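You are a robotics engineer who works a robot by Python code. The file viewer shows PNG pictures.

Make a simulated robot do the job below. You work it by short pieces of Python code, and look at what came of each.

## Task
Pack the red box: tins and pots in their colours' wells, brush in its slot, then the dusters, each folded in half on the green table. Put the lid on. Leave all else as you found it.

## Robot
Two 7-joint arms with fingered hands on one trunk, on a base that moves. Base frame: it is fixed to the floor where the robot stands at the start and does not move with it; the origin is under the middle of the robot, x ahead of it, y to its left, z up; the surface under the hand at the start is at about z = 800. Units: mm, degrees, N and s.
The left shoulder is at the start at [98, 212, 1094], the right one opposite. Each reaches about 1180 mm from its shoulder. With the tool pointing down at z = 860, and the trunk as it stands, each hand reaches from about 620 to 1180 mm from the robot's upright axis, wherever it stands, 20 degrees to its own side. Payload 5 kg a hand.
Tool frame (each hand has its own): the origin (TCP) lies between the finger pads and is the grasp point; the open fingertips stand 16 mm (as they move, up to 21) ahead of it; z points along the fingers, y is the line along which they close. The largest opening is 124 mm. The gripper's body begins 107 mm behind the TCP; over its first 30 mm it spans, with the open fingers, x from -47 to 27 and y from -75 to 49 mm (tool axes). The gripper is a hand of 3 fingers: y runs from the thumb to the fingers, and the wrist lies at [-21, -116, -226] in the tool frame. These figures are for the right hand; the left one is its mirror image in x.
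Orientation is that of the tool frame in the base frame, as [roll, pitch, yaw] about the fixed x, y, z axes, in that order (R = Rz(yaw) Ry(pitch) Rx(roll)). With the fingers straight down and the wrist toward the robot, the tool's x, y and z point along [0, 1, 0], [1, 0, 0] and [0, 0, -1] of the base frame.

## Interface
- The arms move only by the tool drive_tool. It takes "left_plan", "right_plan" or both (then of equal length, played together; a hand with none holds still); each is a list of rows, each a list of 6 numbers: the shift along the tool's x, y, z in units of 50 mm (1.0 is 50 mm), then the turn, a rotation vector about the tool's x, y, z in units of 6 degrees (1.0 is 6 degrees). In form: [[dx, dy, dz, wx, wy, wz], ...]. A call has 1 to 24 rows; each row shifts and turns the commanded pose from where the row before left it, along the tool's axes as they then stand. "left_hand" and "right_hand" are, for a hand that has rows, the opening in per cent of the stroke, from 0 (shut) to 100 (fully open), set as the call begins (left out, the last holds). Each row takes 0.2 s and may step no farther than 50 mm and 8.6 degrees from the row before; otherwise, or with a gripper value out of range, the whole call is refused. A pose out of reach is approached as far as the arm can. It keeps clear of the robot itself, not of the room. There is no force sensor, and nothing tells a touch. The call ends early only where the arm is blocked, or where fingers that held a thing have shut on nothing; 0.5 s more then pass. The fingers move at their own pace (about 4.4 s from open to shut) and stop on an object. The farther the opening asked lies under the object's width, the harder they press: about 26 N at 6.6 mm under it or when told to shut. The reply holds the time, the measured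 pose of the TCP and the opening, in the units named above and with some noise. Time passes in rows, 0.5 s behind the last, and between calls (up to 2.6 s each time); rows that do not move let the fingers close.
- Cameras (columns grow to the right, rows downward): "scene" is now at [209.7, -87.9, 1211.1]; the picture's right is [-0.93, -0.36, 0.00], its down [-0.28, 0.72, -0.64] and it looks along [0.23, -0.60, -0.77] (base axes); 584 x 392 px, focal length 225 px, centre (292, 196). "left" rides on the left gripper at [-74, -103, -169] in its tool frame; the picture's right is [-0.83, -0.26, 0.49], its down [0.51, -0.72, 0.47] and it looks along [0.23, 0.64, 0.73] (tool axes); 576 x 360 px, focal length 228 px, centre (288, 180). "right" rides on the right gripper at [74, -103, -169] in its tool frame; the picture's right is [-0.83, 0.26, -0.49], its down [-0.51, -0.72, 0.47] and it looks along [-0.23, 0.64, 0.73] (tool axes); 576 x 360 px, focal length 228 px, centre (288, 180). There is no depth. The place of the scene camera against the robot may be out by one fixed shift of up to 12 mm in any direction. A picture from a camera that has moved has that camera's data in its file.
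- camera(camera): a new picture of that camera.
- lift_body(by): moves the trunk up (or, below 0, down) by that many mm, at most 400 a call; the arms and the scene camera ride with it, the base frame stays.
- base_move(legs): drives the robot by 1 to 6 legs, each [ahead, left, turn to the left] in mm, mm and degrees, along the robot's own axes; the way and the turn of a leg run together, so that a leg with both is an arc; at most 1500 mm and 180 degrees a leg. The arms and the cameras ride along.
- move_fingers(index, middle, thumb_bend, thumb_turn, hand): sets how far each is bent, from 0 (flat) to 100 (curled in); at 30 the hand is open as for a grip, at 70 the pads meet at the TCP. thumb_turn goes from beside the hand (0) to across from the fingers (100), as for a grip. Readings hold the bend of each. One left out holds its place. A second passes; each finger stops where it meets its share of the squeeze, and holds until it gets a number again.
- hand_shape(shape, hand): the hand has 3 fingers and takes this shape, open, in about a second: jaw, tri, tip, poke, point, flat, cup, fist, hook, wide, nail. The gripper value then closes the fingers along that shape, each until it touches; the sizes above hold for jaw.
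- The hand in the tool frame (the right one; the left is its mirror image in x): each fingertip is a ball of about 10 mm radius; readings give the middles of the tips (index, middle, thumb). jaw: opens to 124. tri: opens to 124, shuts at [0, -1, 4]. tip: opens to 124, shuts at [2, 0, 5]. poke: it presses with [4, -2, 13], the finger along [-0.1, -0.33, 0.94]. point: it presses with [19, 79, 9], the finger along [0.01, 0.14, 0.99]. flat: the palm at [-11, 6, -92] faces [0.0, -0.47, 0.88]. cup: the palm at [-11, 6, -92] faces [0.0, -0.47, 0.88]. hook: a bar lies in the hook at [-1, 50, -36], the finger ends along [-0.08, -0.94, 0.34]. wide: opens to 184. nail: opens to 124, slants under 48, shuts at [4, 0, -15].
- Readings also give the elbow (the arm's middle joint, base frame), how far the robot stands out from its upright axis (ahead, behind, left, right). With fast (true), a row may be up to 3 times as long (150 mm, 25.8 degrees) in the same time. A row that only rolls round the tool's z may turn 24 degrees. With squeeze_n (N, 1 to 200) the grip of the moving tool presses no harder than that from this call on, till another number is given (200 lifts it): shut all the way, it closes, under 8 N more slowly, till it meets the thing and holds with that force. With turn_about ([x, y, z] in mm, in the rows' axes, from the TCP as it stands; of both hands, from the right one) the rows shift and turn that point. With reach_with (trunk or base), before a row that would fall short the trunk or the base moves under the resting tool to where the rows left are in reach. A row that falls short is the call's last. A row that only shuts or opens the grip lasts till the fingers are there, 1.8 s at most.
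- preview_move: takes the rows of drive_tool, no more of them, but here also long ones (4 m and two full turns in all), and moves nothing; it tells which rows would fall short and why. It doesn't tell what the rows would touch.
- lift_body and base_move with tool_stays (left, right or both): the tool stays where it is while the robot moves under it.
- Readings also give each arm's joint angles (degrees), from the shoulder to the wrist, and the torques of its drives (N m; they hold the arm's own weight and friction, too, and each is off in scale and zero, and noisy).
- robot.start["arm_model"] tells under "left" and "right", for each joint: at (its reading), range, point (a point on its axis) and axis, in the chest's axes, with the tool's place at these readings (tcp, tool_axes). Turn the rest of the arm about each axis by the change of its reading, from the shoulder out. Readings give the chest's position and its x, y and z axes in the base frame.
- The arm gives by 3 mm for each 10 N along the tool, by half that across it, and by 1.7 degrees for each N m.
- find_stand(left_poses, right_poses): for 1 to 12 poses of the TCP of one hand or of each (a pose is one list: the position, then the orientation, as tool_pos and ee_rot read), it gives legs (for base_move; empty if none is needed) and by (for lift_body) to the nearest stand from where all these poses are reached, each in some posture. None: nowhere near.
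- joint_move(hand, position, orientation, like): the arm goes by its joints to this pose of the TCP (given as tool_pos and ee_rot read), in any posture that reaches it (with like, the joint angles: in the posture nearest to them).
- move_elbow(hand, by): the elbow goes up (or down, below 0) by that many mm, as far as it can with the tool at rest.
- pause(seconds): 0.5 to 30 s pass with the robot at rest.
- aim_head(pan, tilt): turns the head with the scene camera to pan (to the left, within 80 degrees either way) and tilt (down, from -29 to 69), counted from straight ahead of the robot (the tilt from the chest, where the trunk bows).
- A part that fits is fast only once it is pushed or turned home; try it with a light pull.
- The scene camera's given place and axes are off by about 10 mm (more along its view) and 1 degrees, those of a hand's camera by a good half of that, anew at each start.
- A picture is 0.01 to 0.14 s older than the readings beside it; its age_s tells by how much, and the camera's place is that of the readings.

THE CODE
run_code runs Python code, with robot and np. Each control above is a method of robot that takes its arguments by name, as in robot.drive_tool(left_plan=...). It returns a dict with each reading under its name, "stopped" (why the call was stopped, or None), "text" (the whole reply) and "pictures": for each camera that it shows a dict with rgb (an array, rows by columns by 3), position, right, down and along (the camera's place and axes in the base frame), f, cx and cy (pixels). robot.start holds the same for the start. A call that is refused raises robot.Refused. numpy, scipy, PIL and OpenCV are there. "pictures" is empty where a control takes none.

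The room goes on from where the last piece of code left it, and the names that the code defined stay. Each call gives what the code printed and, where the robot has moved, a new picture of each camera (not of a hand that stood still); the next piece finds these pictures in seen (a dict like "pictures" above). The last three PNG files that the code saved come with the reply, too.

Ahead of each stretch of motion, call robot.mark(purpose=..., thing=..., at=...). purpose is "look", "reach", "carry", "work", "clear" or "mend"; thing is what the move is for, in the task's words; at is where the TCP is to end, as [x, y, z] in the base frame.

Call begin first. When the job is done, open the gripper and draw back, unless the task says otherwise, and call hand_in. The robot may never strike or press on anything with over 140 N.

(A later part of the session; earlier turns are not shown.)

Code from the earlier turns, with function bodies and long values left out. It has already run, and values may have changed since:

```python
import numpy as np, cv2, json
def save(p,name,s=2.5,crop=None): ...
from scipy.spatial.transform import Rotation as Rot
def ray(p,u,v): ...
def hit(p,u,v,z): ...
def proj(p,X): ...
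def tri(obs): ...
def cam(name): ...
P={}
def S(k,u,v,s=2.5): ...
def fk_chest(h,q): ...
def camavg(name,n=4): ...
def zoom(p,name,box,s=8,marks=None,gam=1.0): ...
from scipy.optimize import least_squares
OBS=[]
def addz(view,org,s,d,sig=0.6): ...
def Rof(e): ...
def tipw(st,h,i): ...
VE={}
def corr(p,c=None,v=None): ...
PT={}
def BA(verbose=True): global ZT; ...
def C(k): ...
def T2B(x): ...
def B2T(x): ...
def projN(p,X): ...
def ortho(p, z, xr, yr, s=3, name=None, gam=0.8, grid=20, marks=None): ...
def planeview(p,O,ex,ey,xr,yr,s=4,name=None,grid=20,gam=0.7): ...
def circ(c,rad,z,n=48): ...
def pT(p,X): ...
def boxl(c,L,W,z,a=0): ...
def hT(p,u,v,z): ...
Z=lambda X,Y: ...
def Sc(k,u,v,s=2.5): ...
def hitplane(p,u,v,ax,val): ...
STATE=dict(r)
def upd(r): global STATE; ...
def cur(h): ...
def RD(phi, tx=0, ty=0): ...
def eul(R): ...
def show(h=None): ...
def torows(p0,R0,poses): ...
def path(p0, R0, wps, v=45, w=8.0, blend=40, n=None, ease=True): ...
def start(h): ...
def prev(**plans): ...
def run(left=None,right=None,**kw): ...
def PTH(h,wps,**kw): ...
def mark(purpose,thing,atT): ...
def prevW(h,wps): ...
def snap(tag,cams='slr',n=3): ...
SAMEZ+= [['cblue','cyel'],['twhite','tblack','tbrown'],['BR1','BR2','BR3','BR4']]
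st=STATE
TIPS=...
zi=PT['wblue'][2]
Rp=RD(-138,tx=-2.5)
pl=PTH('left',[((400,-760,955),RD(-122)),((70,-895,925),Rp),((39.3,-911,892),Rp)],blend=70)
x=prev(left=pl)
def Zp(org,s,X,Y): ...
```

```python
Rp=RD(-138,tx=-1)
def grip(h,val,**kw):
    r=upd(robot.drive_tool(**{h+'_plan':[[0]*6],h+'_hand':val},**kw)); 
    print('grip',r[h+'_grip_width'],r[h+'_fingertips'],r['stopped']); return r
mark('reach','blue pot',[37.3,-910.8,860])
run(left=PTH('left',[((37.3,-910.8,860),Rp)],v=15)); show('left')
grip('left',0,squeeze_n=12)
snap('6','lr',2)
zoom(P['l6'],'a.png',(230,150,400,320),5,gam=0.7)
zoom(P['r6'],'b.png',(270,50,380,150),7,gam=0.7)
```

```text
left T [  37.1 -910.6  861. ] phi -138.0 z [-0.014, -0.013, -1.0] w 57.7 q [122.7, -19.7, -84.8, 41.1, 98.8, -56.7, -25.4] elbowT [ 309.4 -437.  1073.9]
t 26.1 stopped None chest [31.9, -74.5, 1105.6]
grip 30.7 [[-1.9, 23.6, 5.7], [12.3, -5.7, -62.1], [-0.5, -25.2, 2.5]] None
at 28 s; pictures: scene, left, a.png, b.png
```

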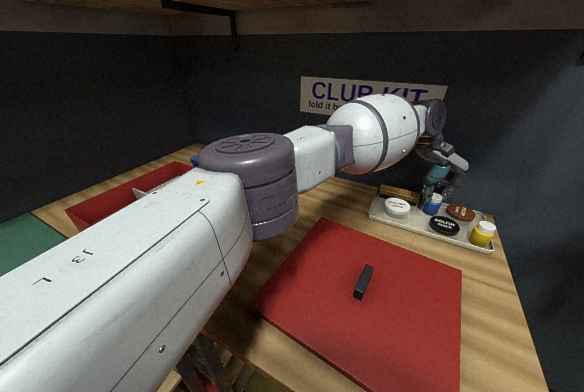

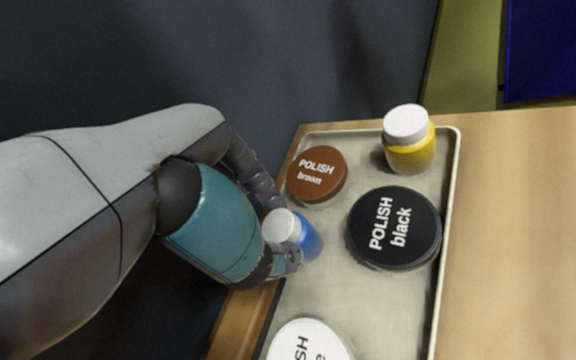

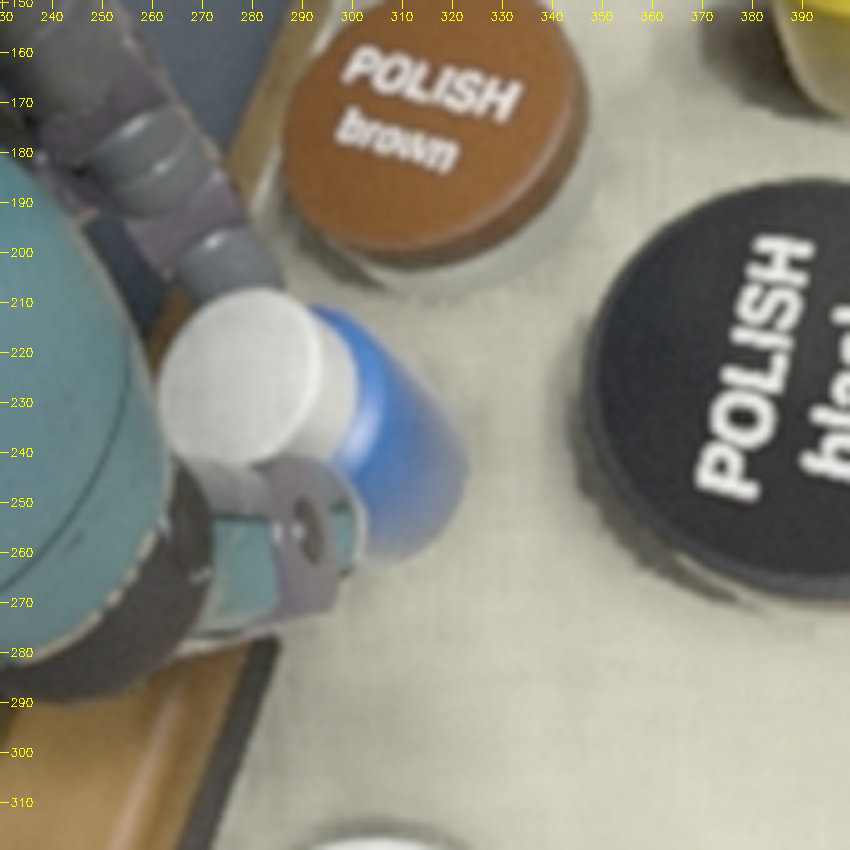

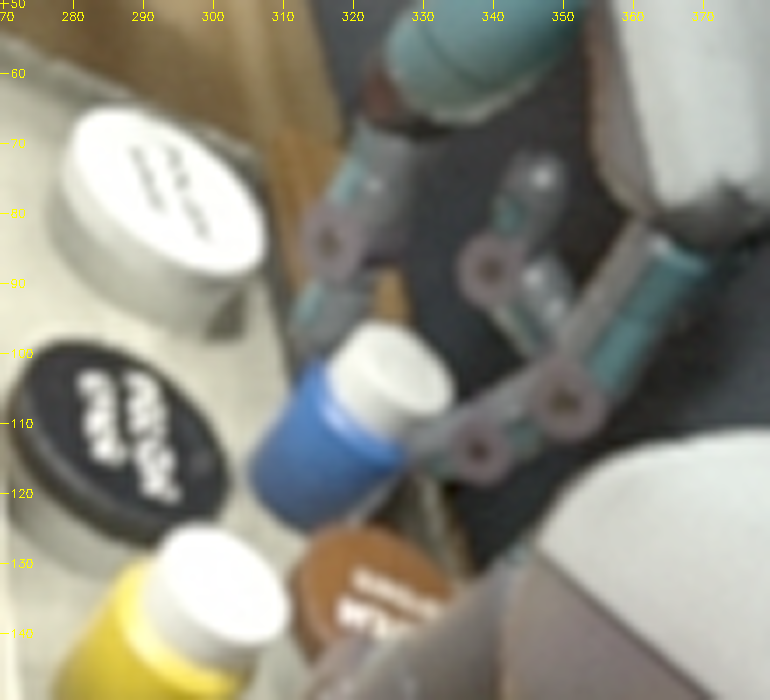

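```python
pl=PTH('left',[((40,-905,945),Rp),((420,-770,975),RD(-128,tx=-1)),((825,-650,965),Rp),((833,-653,888),Rp)],blend=55,v=47)
print(len(pl)); x=prev(left=pl)
if 'every row is in reach' in x['text']:
    mark('carry','blue pot',[833,-653,869])
    r=run(left=pl); show('left'); print(r['left_fingertips'])
    snap('7','sl')
    zoom(P['l7'],'a.png',(230,130,430,320),5,gam=0.7)
    zoom(P['s7'],'b.png',(110,100,250,230),7,gam=0.7)
```

```text
22
left hand would fall short: row 20, 21 (row 20: the arm is stretched; short by 28.0 mm and 1.0 degrees; the last pose is in reach with the trunk moved by -150.0 mm; with reach_with the robot looks for a place from which the rows are in reach)
left fingertips at the last pose, as now bent (base frame): [[680.0, -804.0, 884.0], [712.0, -801.0, 951.0], [722.0, -781.0, 885.0]]
at 28 s; pictures: scene
```

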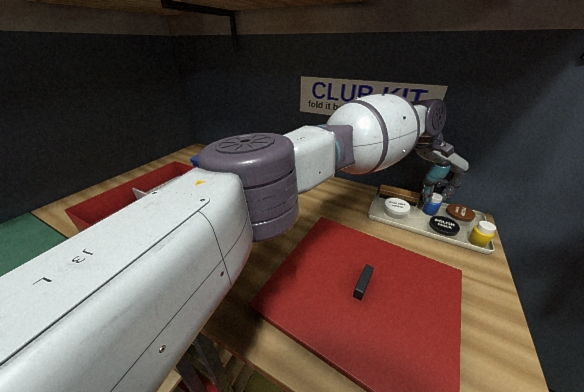

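```python
def toTool(h,XT,st=None):
    st=st or STATE
    return Rof(st[h+'_ee_rot']).T@(T2B(XT)-np.array(st[h+'_tool_pos']))
cap=hT(C('l6'),*Zp((230,150),5,241,378),862.5); print('cap',cap,toTool('left',cap))
bot=toTool('left',[cap[0],cap[1],804]); print('bottom in tool',bot)
Rq=RD(-50,tx=-5)
def tcp_for(R,off,XT): return B2T(T2B(XT)-R@off)
tg=tcp_for(Rq,bot,[834,-654,830]); print(tg)
pl=PTH('left',[((40,-905,945),Rp),((420,-770,975),RD(-95,tx=-2)),((tg[0]-8,tg[1]+3,965),Rq),(tg,Rq)],blend=55,v=47)
print(len(pl)); x=prev(left=pl)
if 'every row is in reach' in x['text']:
    mark('carry','blue pot',tg-[0,0,18])
    r=run(left=pl); show('left'); print(r['left_fingertips'])
    snap('7','sl')
    zoom(P['l7'],'a.png',(230,130,430,320),5,gam=0.7)
    zoom(P['s7'],'b.png',(110,100,250,230),7,gam=0.7)
```

```text
cap [  35.4 -912.2  862.5] [ 0.1  2.2 -1.8]
bottom in tool [ 0.1  1.1 56.7]
[ 830.1 -649.4  886.4]
22
every row is in reach
left fingertips at the last pose, as now bent (base frame): [[708.0, -811.0, 884.0], [704.0, -774.0, 949.0], [686.0, -768.0, 882.0]]
left T [ 829.7 -649.8  886.9] phi -50.3 z [0.057, -0.068, -0.996] w 29.3 q [132.8, 44.6, -101.2, 74.5, 67.3, -52.8, 46.5] elbowT [ 689.9  -95.5 1132.9]
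t 33.1 stopped None chest [32.2, -74.5, 1106.1]
[[-2.0, 23.9, 5.1], [13.2, -3.1, -70.6], [-0.7, -25.4, 2.8]]
at 33 s; pictures: scene, left, a.png, b.png
```

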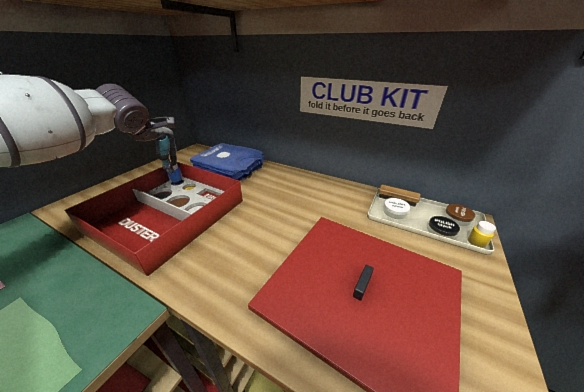

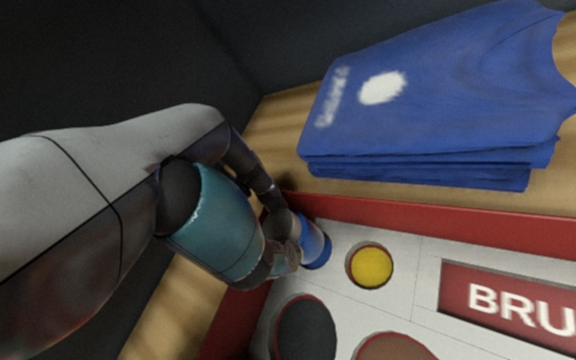

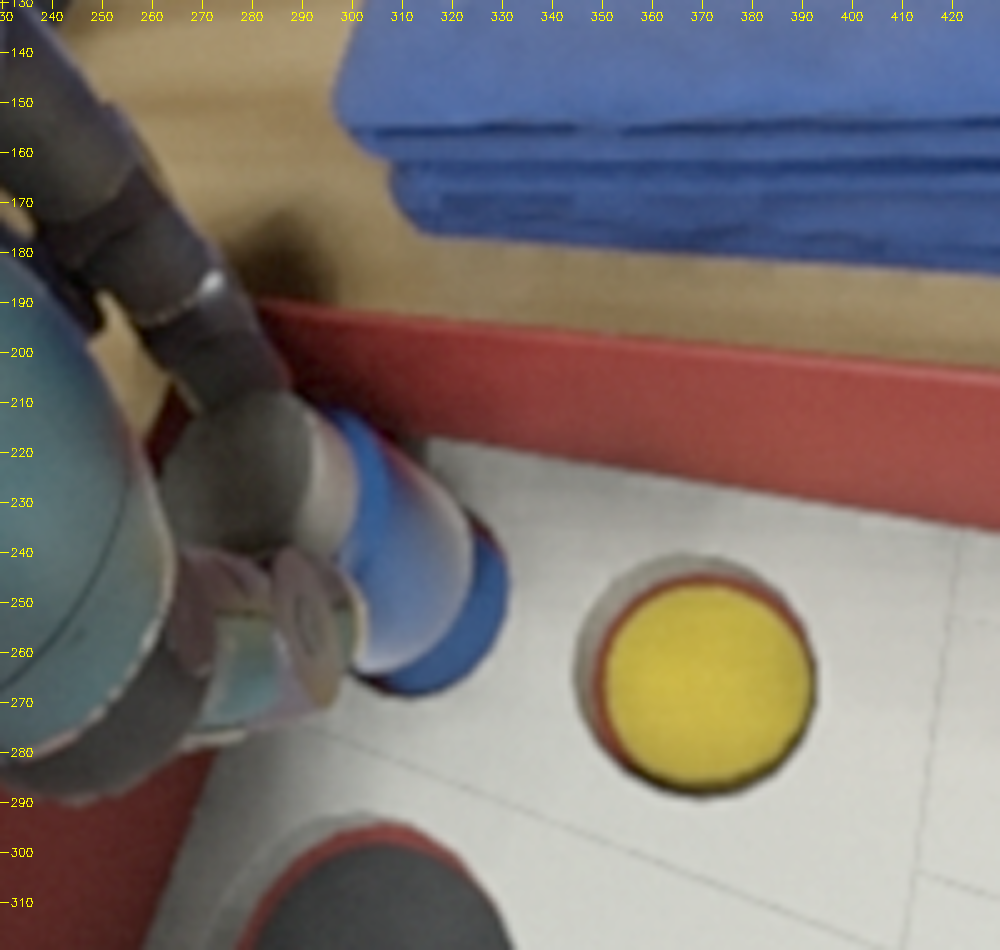

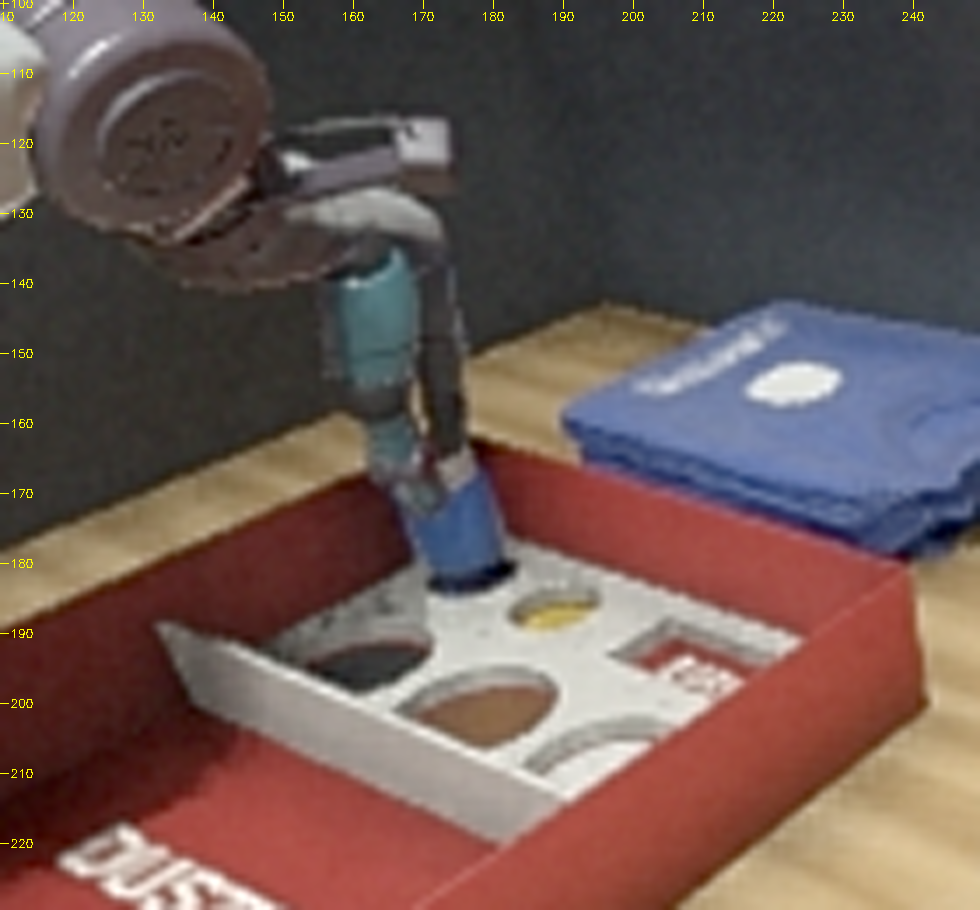

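```python
WELL=dict(white=(650,-574,36),brown=(734.5,-574,36),black=(819,-574,36),yellow=(773.7,-653.8,22),blue=(834,-654,22))
def toolcirc(h,c,rad,st=None):
    st=st or STATE
    return (np.array(st[h+'_tool_pos'])+circ(c,rad,c[2])@Rof(st[h+'_ee_rot']).T)
def wellmarks(p,dx=0,dy=0,z=816):
    return [pT(p,circ((w[0]+dx,w[1]+dy),w[2],z)) for w in WELL.values()]+[pT(p,boxl((655+dx,-654.2+dy),124,39.5,z))]
p=C('l7')
zoom(p,'a.png',(250,190,470,360),6,gam=0.7,marks=wellmarks(p)+[projN(p,toolcirc('left',bot,19)),projN(p,toolcirc('left',[0.1,2.2,-1.8],17))])
```

```text
at 33 s; pictures: a.png
```

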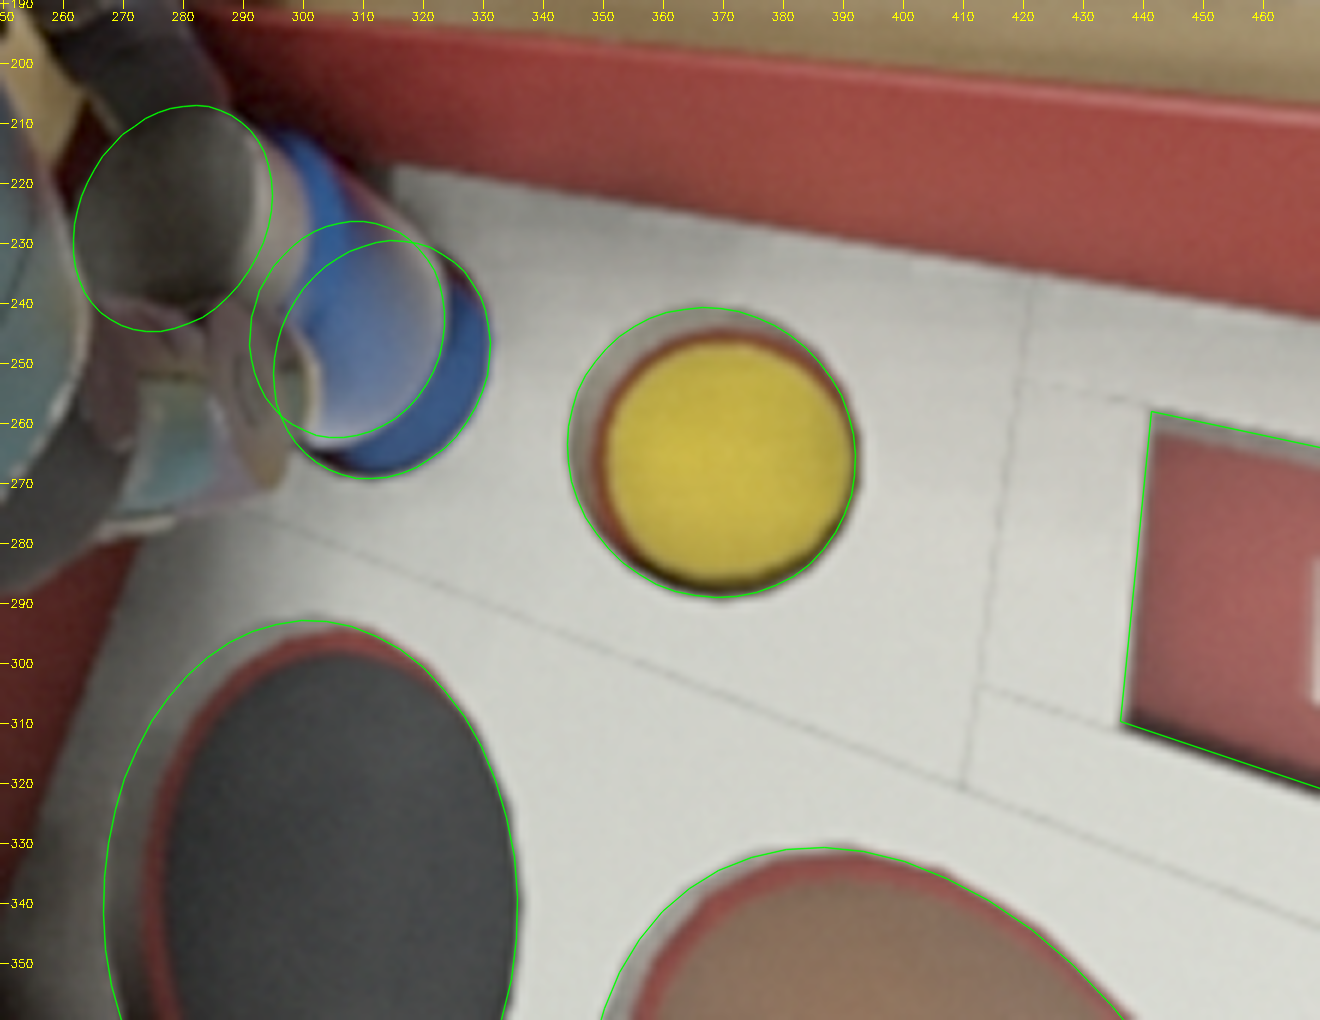

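```python
t1=tcp_for(Rq,bot,[833.8,-654,807])
run(left=PTH('left',[(t1,Rq)],v=9)); show('left')
mark('clear','blue pot',t1+[0,0,80])
grip('left',33)
snap('8','l',2); p=C('l8')
zoom(p,'a.png',(250,190,470,360),4,gam=0.7,marks=wellmarks(p))
```

```text
left T [ 829.8 -649.9  863.6] phi -50.1 z [0.057, -0.071, -0.996] w 29.3 q [131.0, 44.6, -101.0, 74.4, 65.8, -51.5, 47.5] elbowT [ 690.8  -96.1 1120.8]
t 34.2 stopped None chest [32.2, -74.4, 1106.1]
grip 41.8 [[-0.5, 30.0, 3.4], [13.2, -3.1, -70.6], [-0.1, -30.9, 4.0]] None
at 36 s; pictures: scene, left, a.png
```

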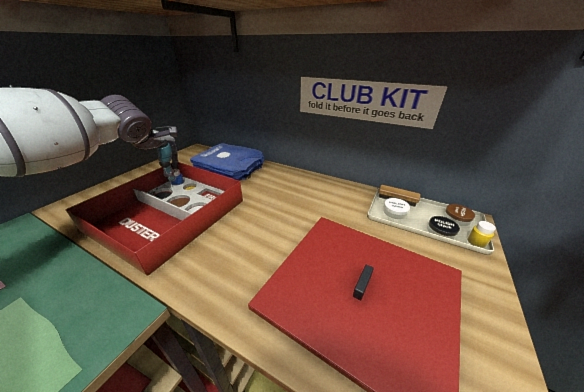

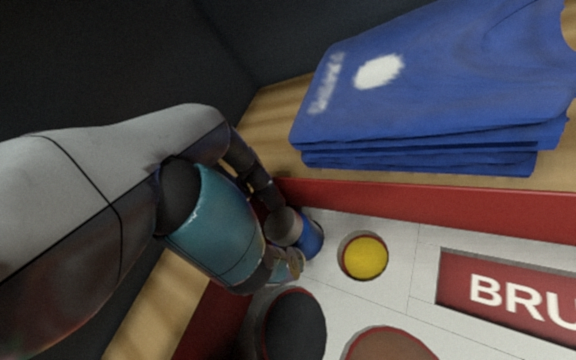

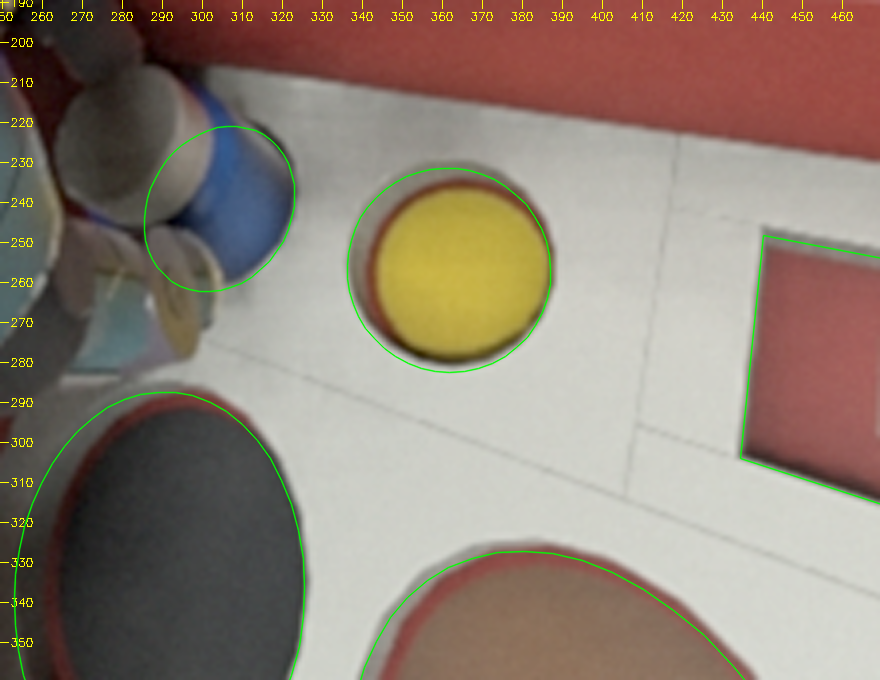

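```python
Rk=RD(-146,tx=-1)
p0=B2T(start('left')[0])
up=PTH('left',[(p0+[-3,3,32],Rq)],v=18,ease=False)
pl=path(*up[-1],[(T2B(p0+[-25,8,75]),Rq),(T2B((420,-740,955)),RD(-100)),(T2B((40,-822,915)),Rk),(T2B((4.5,-832,865)),Rk)],blend=55,v=48)
print(len(up),len(pl)); 
rows=torows(*start('left'),[up[-1]]+pl); x=robot.preview_move(left_plan=rows[:24]);print(x['text'])
if 'every row is in reach' in x['text']:
    run(left=up)
    mark('reach','black tin',[4.5,-832,831])
    r=run(left=pl,left_hand=67); show('left'); print(r['left_fingertips'])
    snap('9')
    ortho(C('l9'),832.4,(-110,190),(-960,-780),4,'b.png',grid=10)
    zoom(P['r9'],'a.png',(230,20,380,170),6,gam=0.7)
```

```text
2 20
every row is in reach
left fingertips at the last pose, as now bent (base frame): [[-174.0, -829.0, 862.0], [-138.0, -829.0, 936.0], [-118.0, -806.0, 861.0]]
left T [   3.7 -831.5  865.5] phi -145.9 z [-0.011, -0.012, -1.0] w 83.5 q [124.4, -11.9, -88.5, 62.1, 99.3, -54.6, -19.1] elbowT [ 372.8 -422.5 1082.9]
t 41.2 stopped None chest [31.9, -74.9, 1105.5]
[[0.0, 50.7, 4.6], [12.0, -4.1, -56.6], [-0.2, -52.2, 4.0]]
at 41 s; pictures: scene, left, b.png, a.png
```

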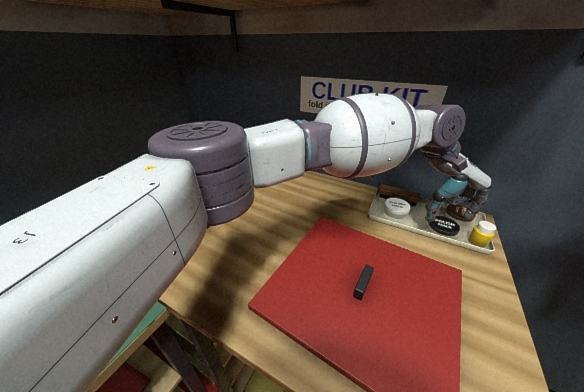

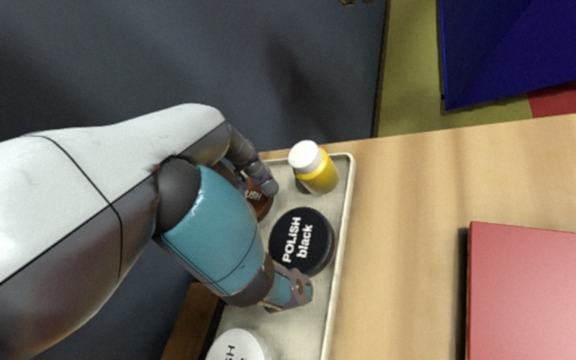

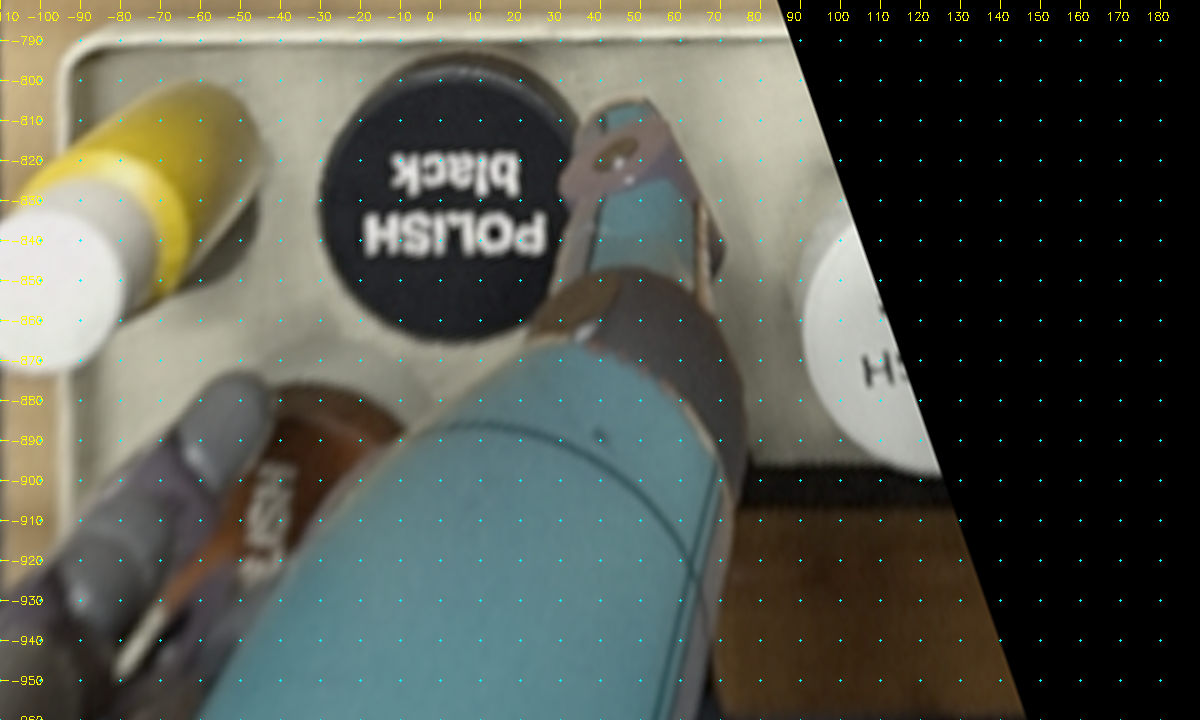

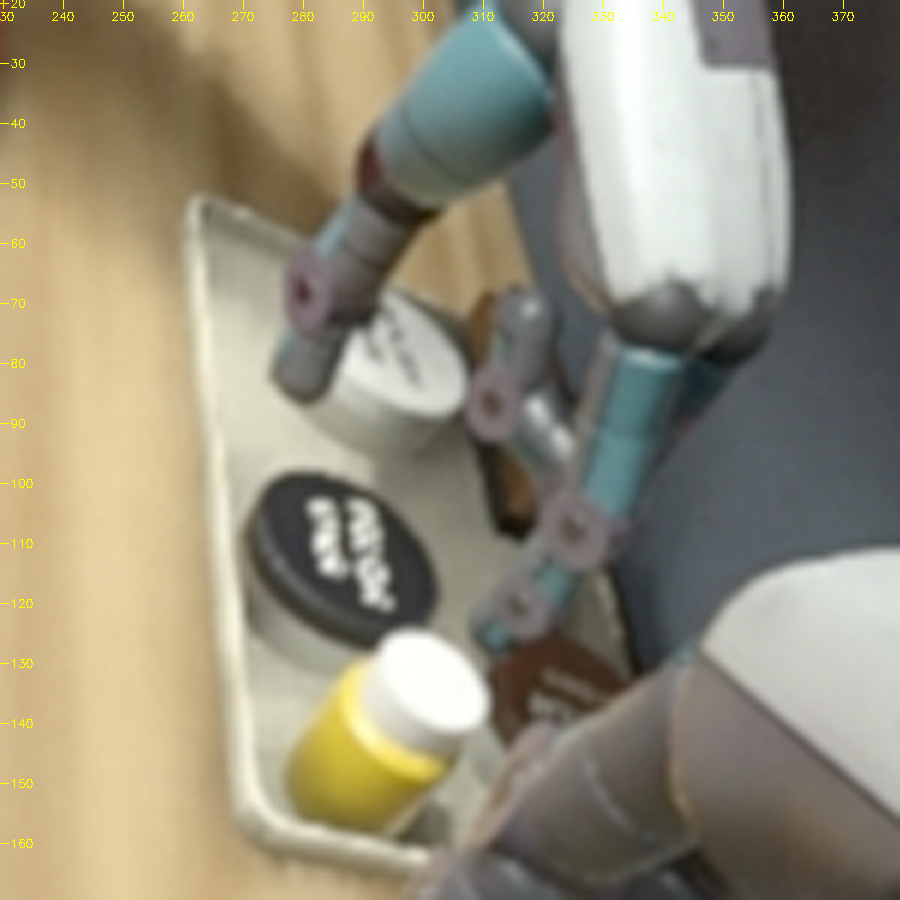

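```python
run(left=PTH('left',[((4.6,-831.7,830.3),Rk)],v=15)); show('left')
grip('left',0,squeeze_n=14)
snap('10','l',2)
ortho(C('l10'),832.4,(-60,80),(-900,-780),5,'b.png',grid=10,marks=[circ((4,-831.5),34,0)]);
```

```text
left T [   4.1 -831.6  830.7] phi -145.9 z [-0.012, -0.013, -1.0] w 83.5 q [121.7, -11.9, -89.3, 61.9, 97.4, -53.1, -19.6] elbowT [ 372.5 -421.4 1060.9]
t 42.2 stopped None chest [31.9, -74.9, 1105.5]
grip 63.5 [[-0.9, 40.7, 5.6], [11.8, -4.6, -63.4], [-0.5, -43.3, 4.9]] None
at 44 s; pictures: scene, left, b.png
```

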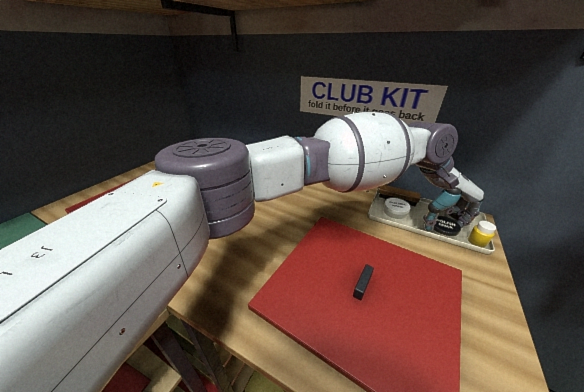

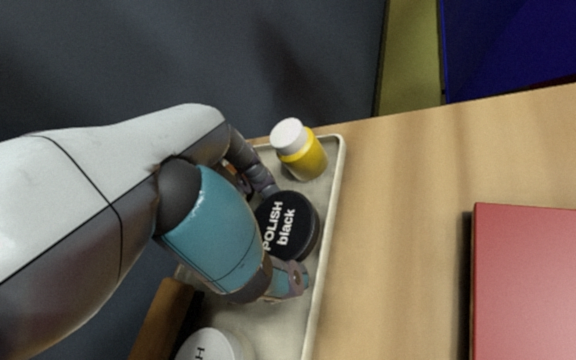

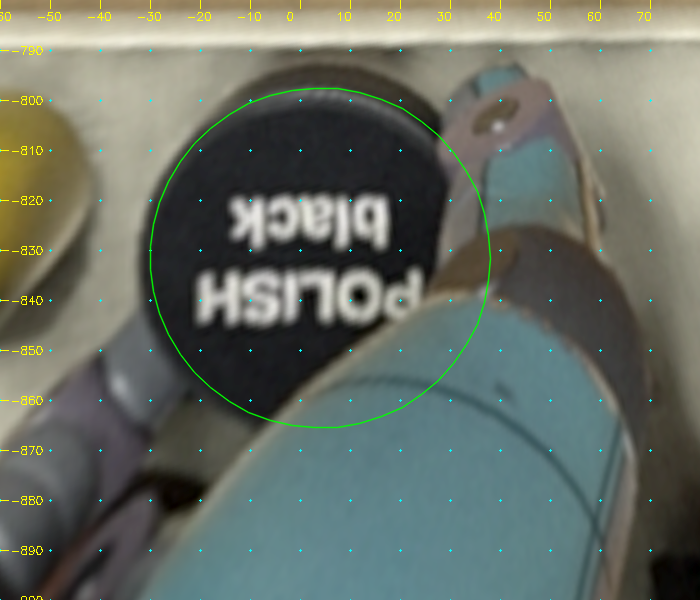

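```python
topk=toTool('left',[2,-832.5,832.4]);botk=toTool('left',[2,-832.5,804]);print(topk,botk)
Rk2=RD(-137,tx=-1)
tg=tcp_for(Rk2,botk,[819.5,-575.5,866]);print(tg)
pl=PTH('left',[((6,-830,905),Rk),((420,-700,940),RD(-140,tx=-1)),((tg[0]-15,tg[1]-3,932),Rk2),(tg,Rk2)],blend=45,v=47)
print(len(pl)); x=prev(left=pl)
if 'every row is in reach' in x['text']:
    mark('carry','black tin',tg-[0,0,58])
    r=run(left=pl); show('left'); print(r['left_fingertips'])
    snap('11','sl')
    p=C('l11')
    zoom(p,'a.png',(230,130,480,360),5,gam=0.6,marks=wellmarks(p)+[projN(p,toolcirc('left',botk,33)),projN(p,toolcirc('left',topk,33.5))])
    zoom(P['s11'],'b.png',(70,100,250,250),6,gam=0.7,marks=wellmarks(C('s4')))
```

```text
[-0.1  2.3 -1.9] [-0.2  1.8 26.5]
[ 821.3 -574.1  892.5]
22
every row is in reach
left fingertips at the last pose, as now bent (base frame): [[668.0, -735.0, 888.0], [715.0, -720.0, 956.0], [739.0, -690.0, 887.0]]
left T [ 821.  -573.7  891.6] phi -137.1 z [-0.013, -0.012, -1.0] w 62.6 q [122.2, 38.8, -76.7, 43.6, 117.0, -86.3, -76.0] elbowT [ 674.9 -141.9 1078.1]
t 48.8 stopped None chest [32.1, -74.6, 1105.9]
[[0.1, 40.7, 5.2], [11.9, -2.6, -71.2], [-0.5, -43.3, 4.9]]
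at 49 s; pictures: scene, left, a.png, b.png
```

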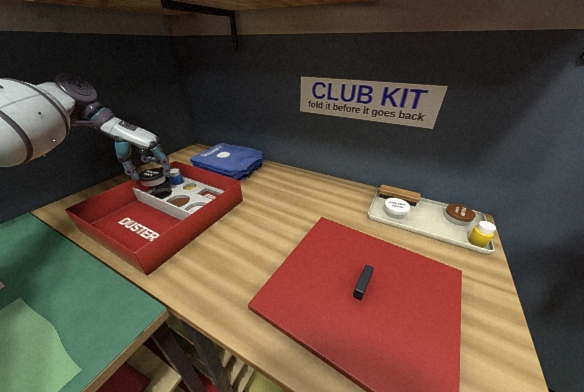

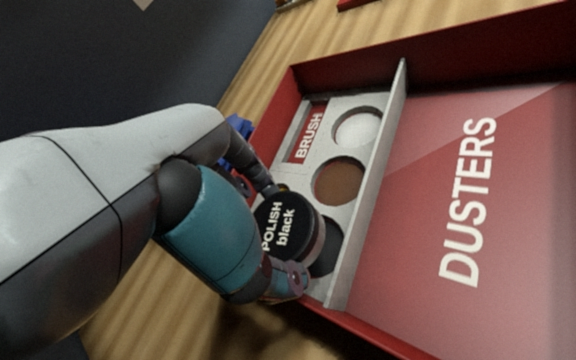

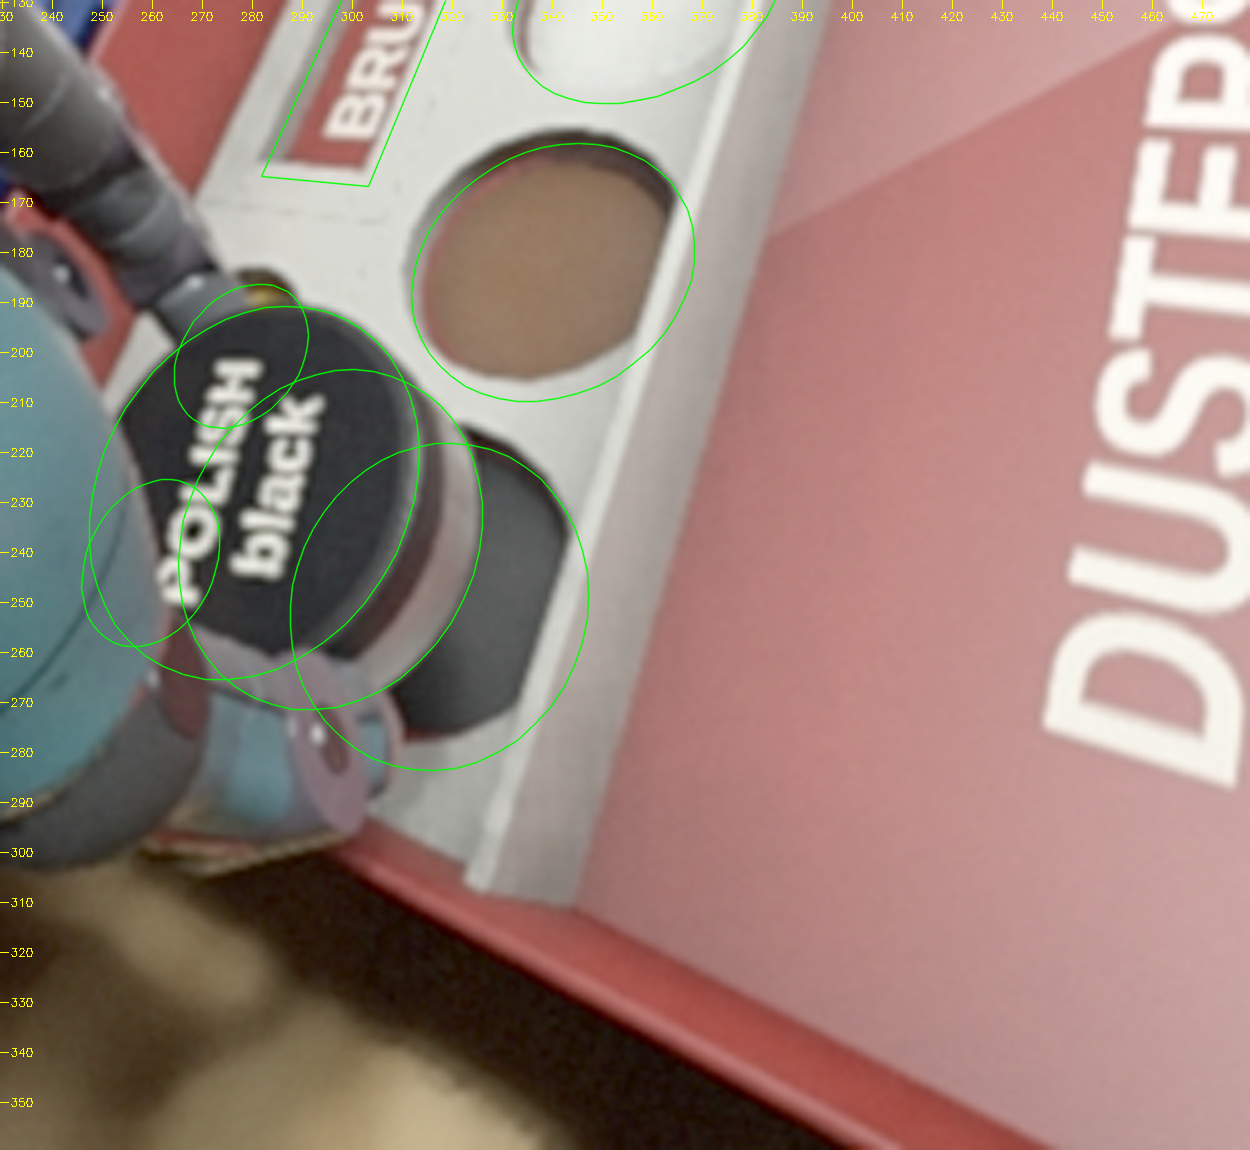

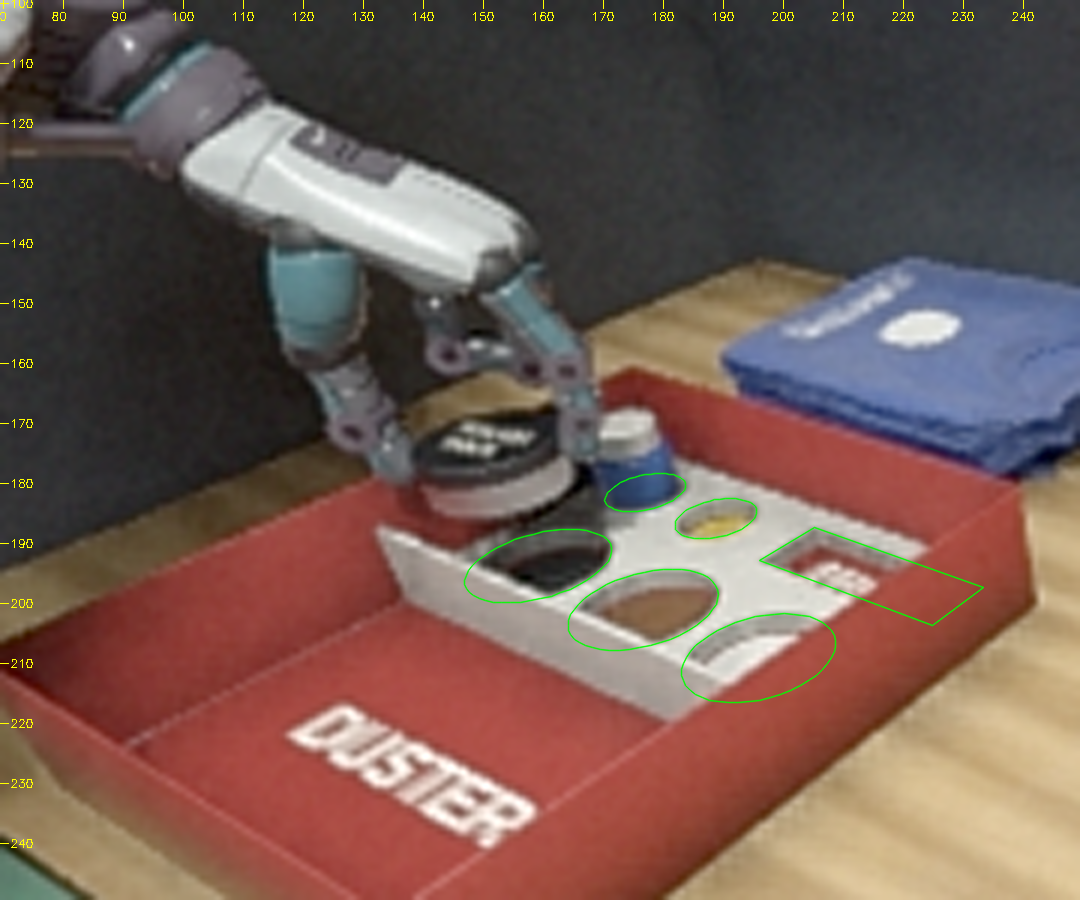

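```python
from scipy.ndimage import map_coordinates, gaussian_filter
def arc(c,rad,z,a0,a1,n=None):
    n=n or max(4,int(abs(a1-a0)/8)); t=np.radians(np.linspace(a0,a1,n)); return np.stack([c[0]+rad*np.cos(t),c[1]+rad*np.sin(t),np.full(n,z)],-1)
def line(a,b,n=10): return np.linspace(np.array(a,float),np.array(b,float),n)
def edgefit(p,curves,cen,x0=(0,0,0,0),sig=(20,20,4,1.0),rng=(6,3,2,2),verbose=True):
    # curves: list of (N,3) table-frame polylines; fits shift xyz and yaw about cen
    im=gaussian_filter(p['rgb'].astype(float),(0.6,0.6,0)); x=np.array(x0,float); cen=np.array([cen[0],cen[1],0.])
    def tf(X,x): return (X-cen)@Rot.from_euler('z',x[3],degrees=True).as_matrix().T+cen+x[:3]
    X=np.vstack(curves)
    for R_ in rng:
        U=[pT(p,tf(c,x)) for c in curves]; Tn=np.vstack([np.gradient(u,axis=0) for u in U]); U=np.vstack(U)
        Nn=np.stack([-Tn[:,1],Tn[:,0]],1); Nn/=np.linalg.norm(Nn,axis=1)[:,None]
        ts=np.arange(-R_-.5,R_+.51,.25); S_=U[:,None]+ts[None,:,None]*Nn[:,None]
        v=np.stack([map_coordinates(im[...,k],[S_[...,1],S_[...,0]],order=3,mode='nearest') for k in range(3)],-1)
        g=np.linalg.norm(np.gradient(v,axis=1),axis=2)*np.exp(-0.5*(ts/(R_))**2)**0.5
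        E=S_[np.arange(len(U)),g.argmax(1)]
        f=lambda x: np.concatenate([((pT(p,tf(X,x))-E)*Nn).sum(1)/0.5,(x-np.array(x0))/np.array(sig)*2])
        s=least_squares(f,x,loss='cauchy'); x=s.x
    if verbose: print('fit',np.round(x,2).tolist(),'med res',np.median(np.abs(s.fun[:len(X)]))*.5)
    return x,[pT(p,tf(c,x)) for c in curves]
p=C('l11')
cv_=[arc(WELL['brown'],36,816,10,40),arc(WELL['brown'],36,816,-40,10),arc(WELL['brown'],36,816,140,200),arc(WELL['white'],36,816,140,200),arc(WELL['black'],36,816,0,40),arc(WELL['black'],36,816,140,160),
line((600,-634.5,816),(715,-634.5,816)),line((717.3,-636,816),(717.3,-662,816),5),line((600,-691.5,816),(740,-691.5,816))]
x,m=edgefit(p,cv_,(819,-574),x0=(-4,-1,0,0))
zoom(p,'a.png',(250,60,430,320),5,gam=0.6,marks=m+wellmarks(p,x[0],x[1],816+x[2]))
ortho(p,816,(560,890),(-710,-500),4,'b.png',grid=10);
```

```text
fit [-4.15, -4.21, 0.54, -0.39] med res 0.03749282444719181
at 49 s; pictures: a.png, b.png
```

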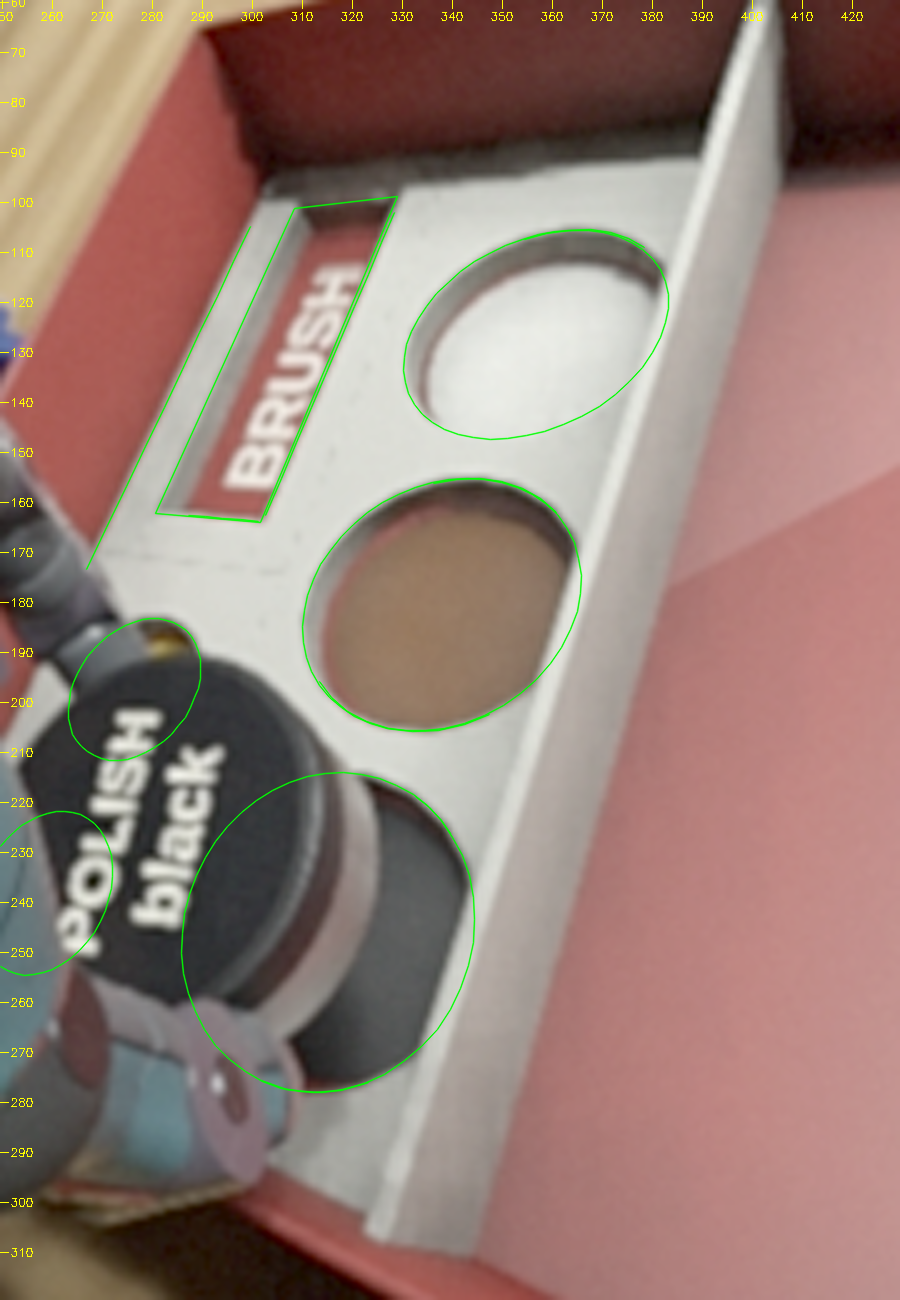

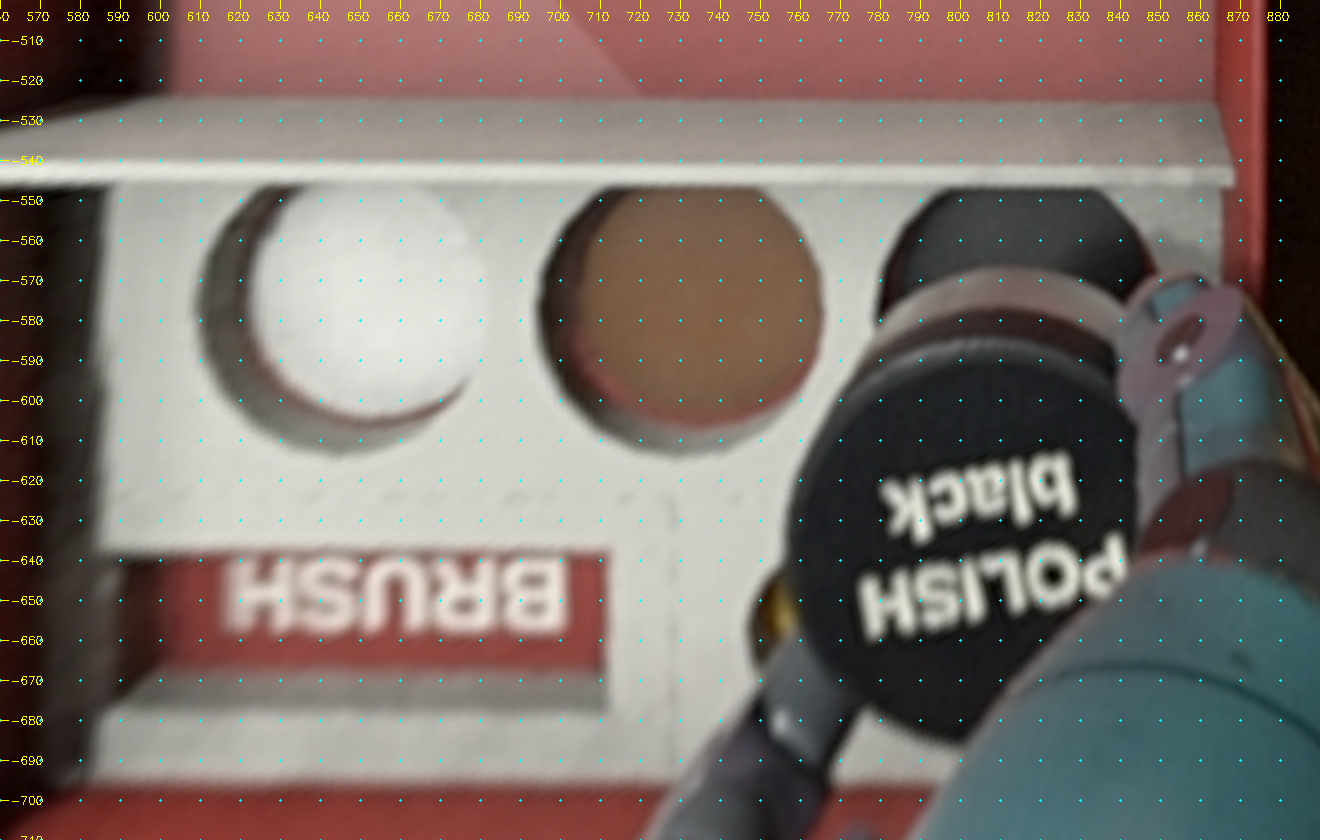

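```python
Rk2=RD(-138,tx=-1)
t0_=tcp_for(Rk2,botk,[814.7,-578.5,852]);t1=tcp_for(Rk2,botk,[814.7,-578.5,809])
run(left=PTH('left',[(t0_,Rk2),(t1,Rk2)],v=13,blend=5)); show('left')
snap('12','l',2); p=C('l12')
zoom(p,'a.png',(240,110,430,320),4,gam=0.6,marks=wellmarks(p,x[0],x[1],816+x[2]))
print(STATE['left_fingertips'],STATE['left_joint torques'])
```

```text
left T [ 815.9 -577.6  835.7] phi -137.8 z [-0.009, -0.011, -1.0] w 62.3 q [117.9, 38.3, -75.4, 43.7, 115.6, -83.7, -78.2] elbowT [ 672.4 -144.6 1049. ]
t 50.3 stopped None chest [32.0, -74.5, 1105.9]
[[0.1, 40.7, 5.2], [11.9, -2.6, -71.2], [-0.5, -43.3, 4.9]] [48.28, 4.36, 13.92, 9.26, 1.08, 0.2, 0.3]
at 50 s; pictures: scene, left, a.png
```

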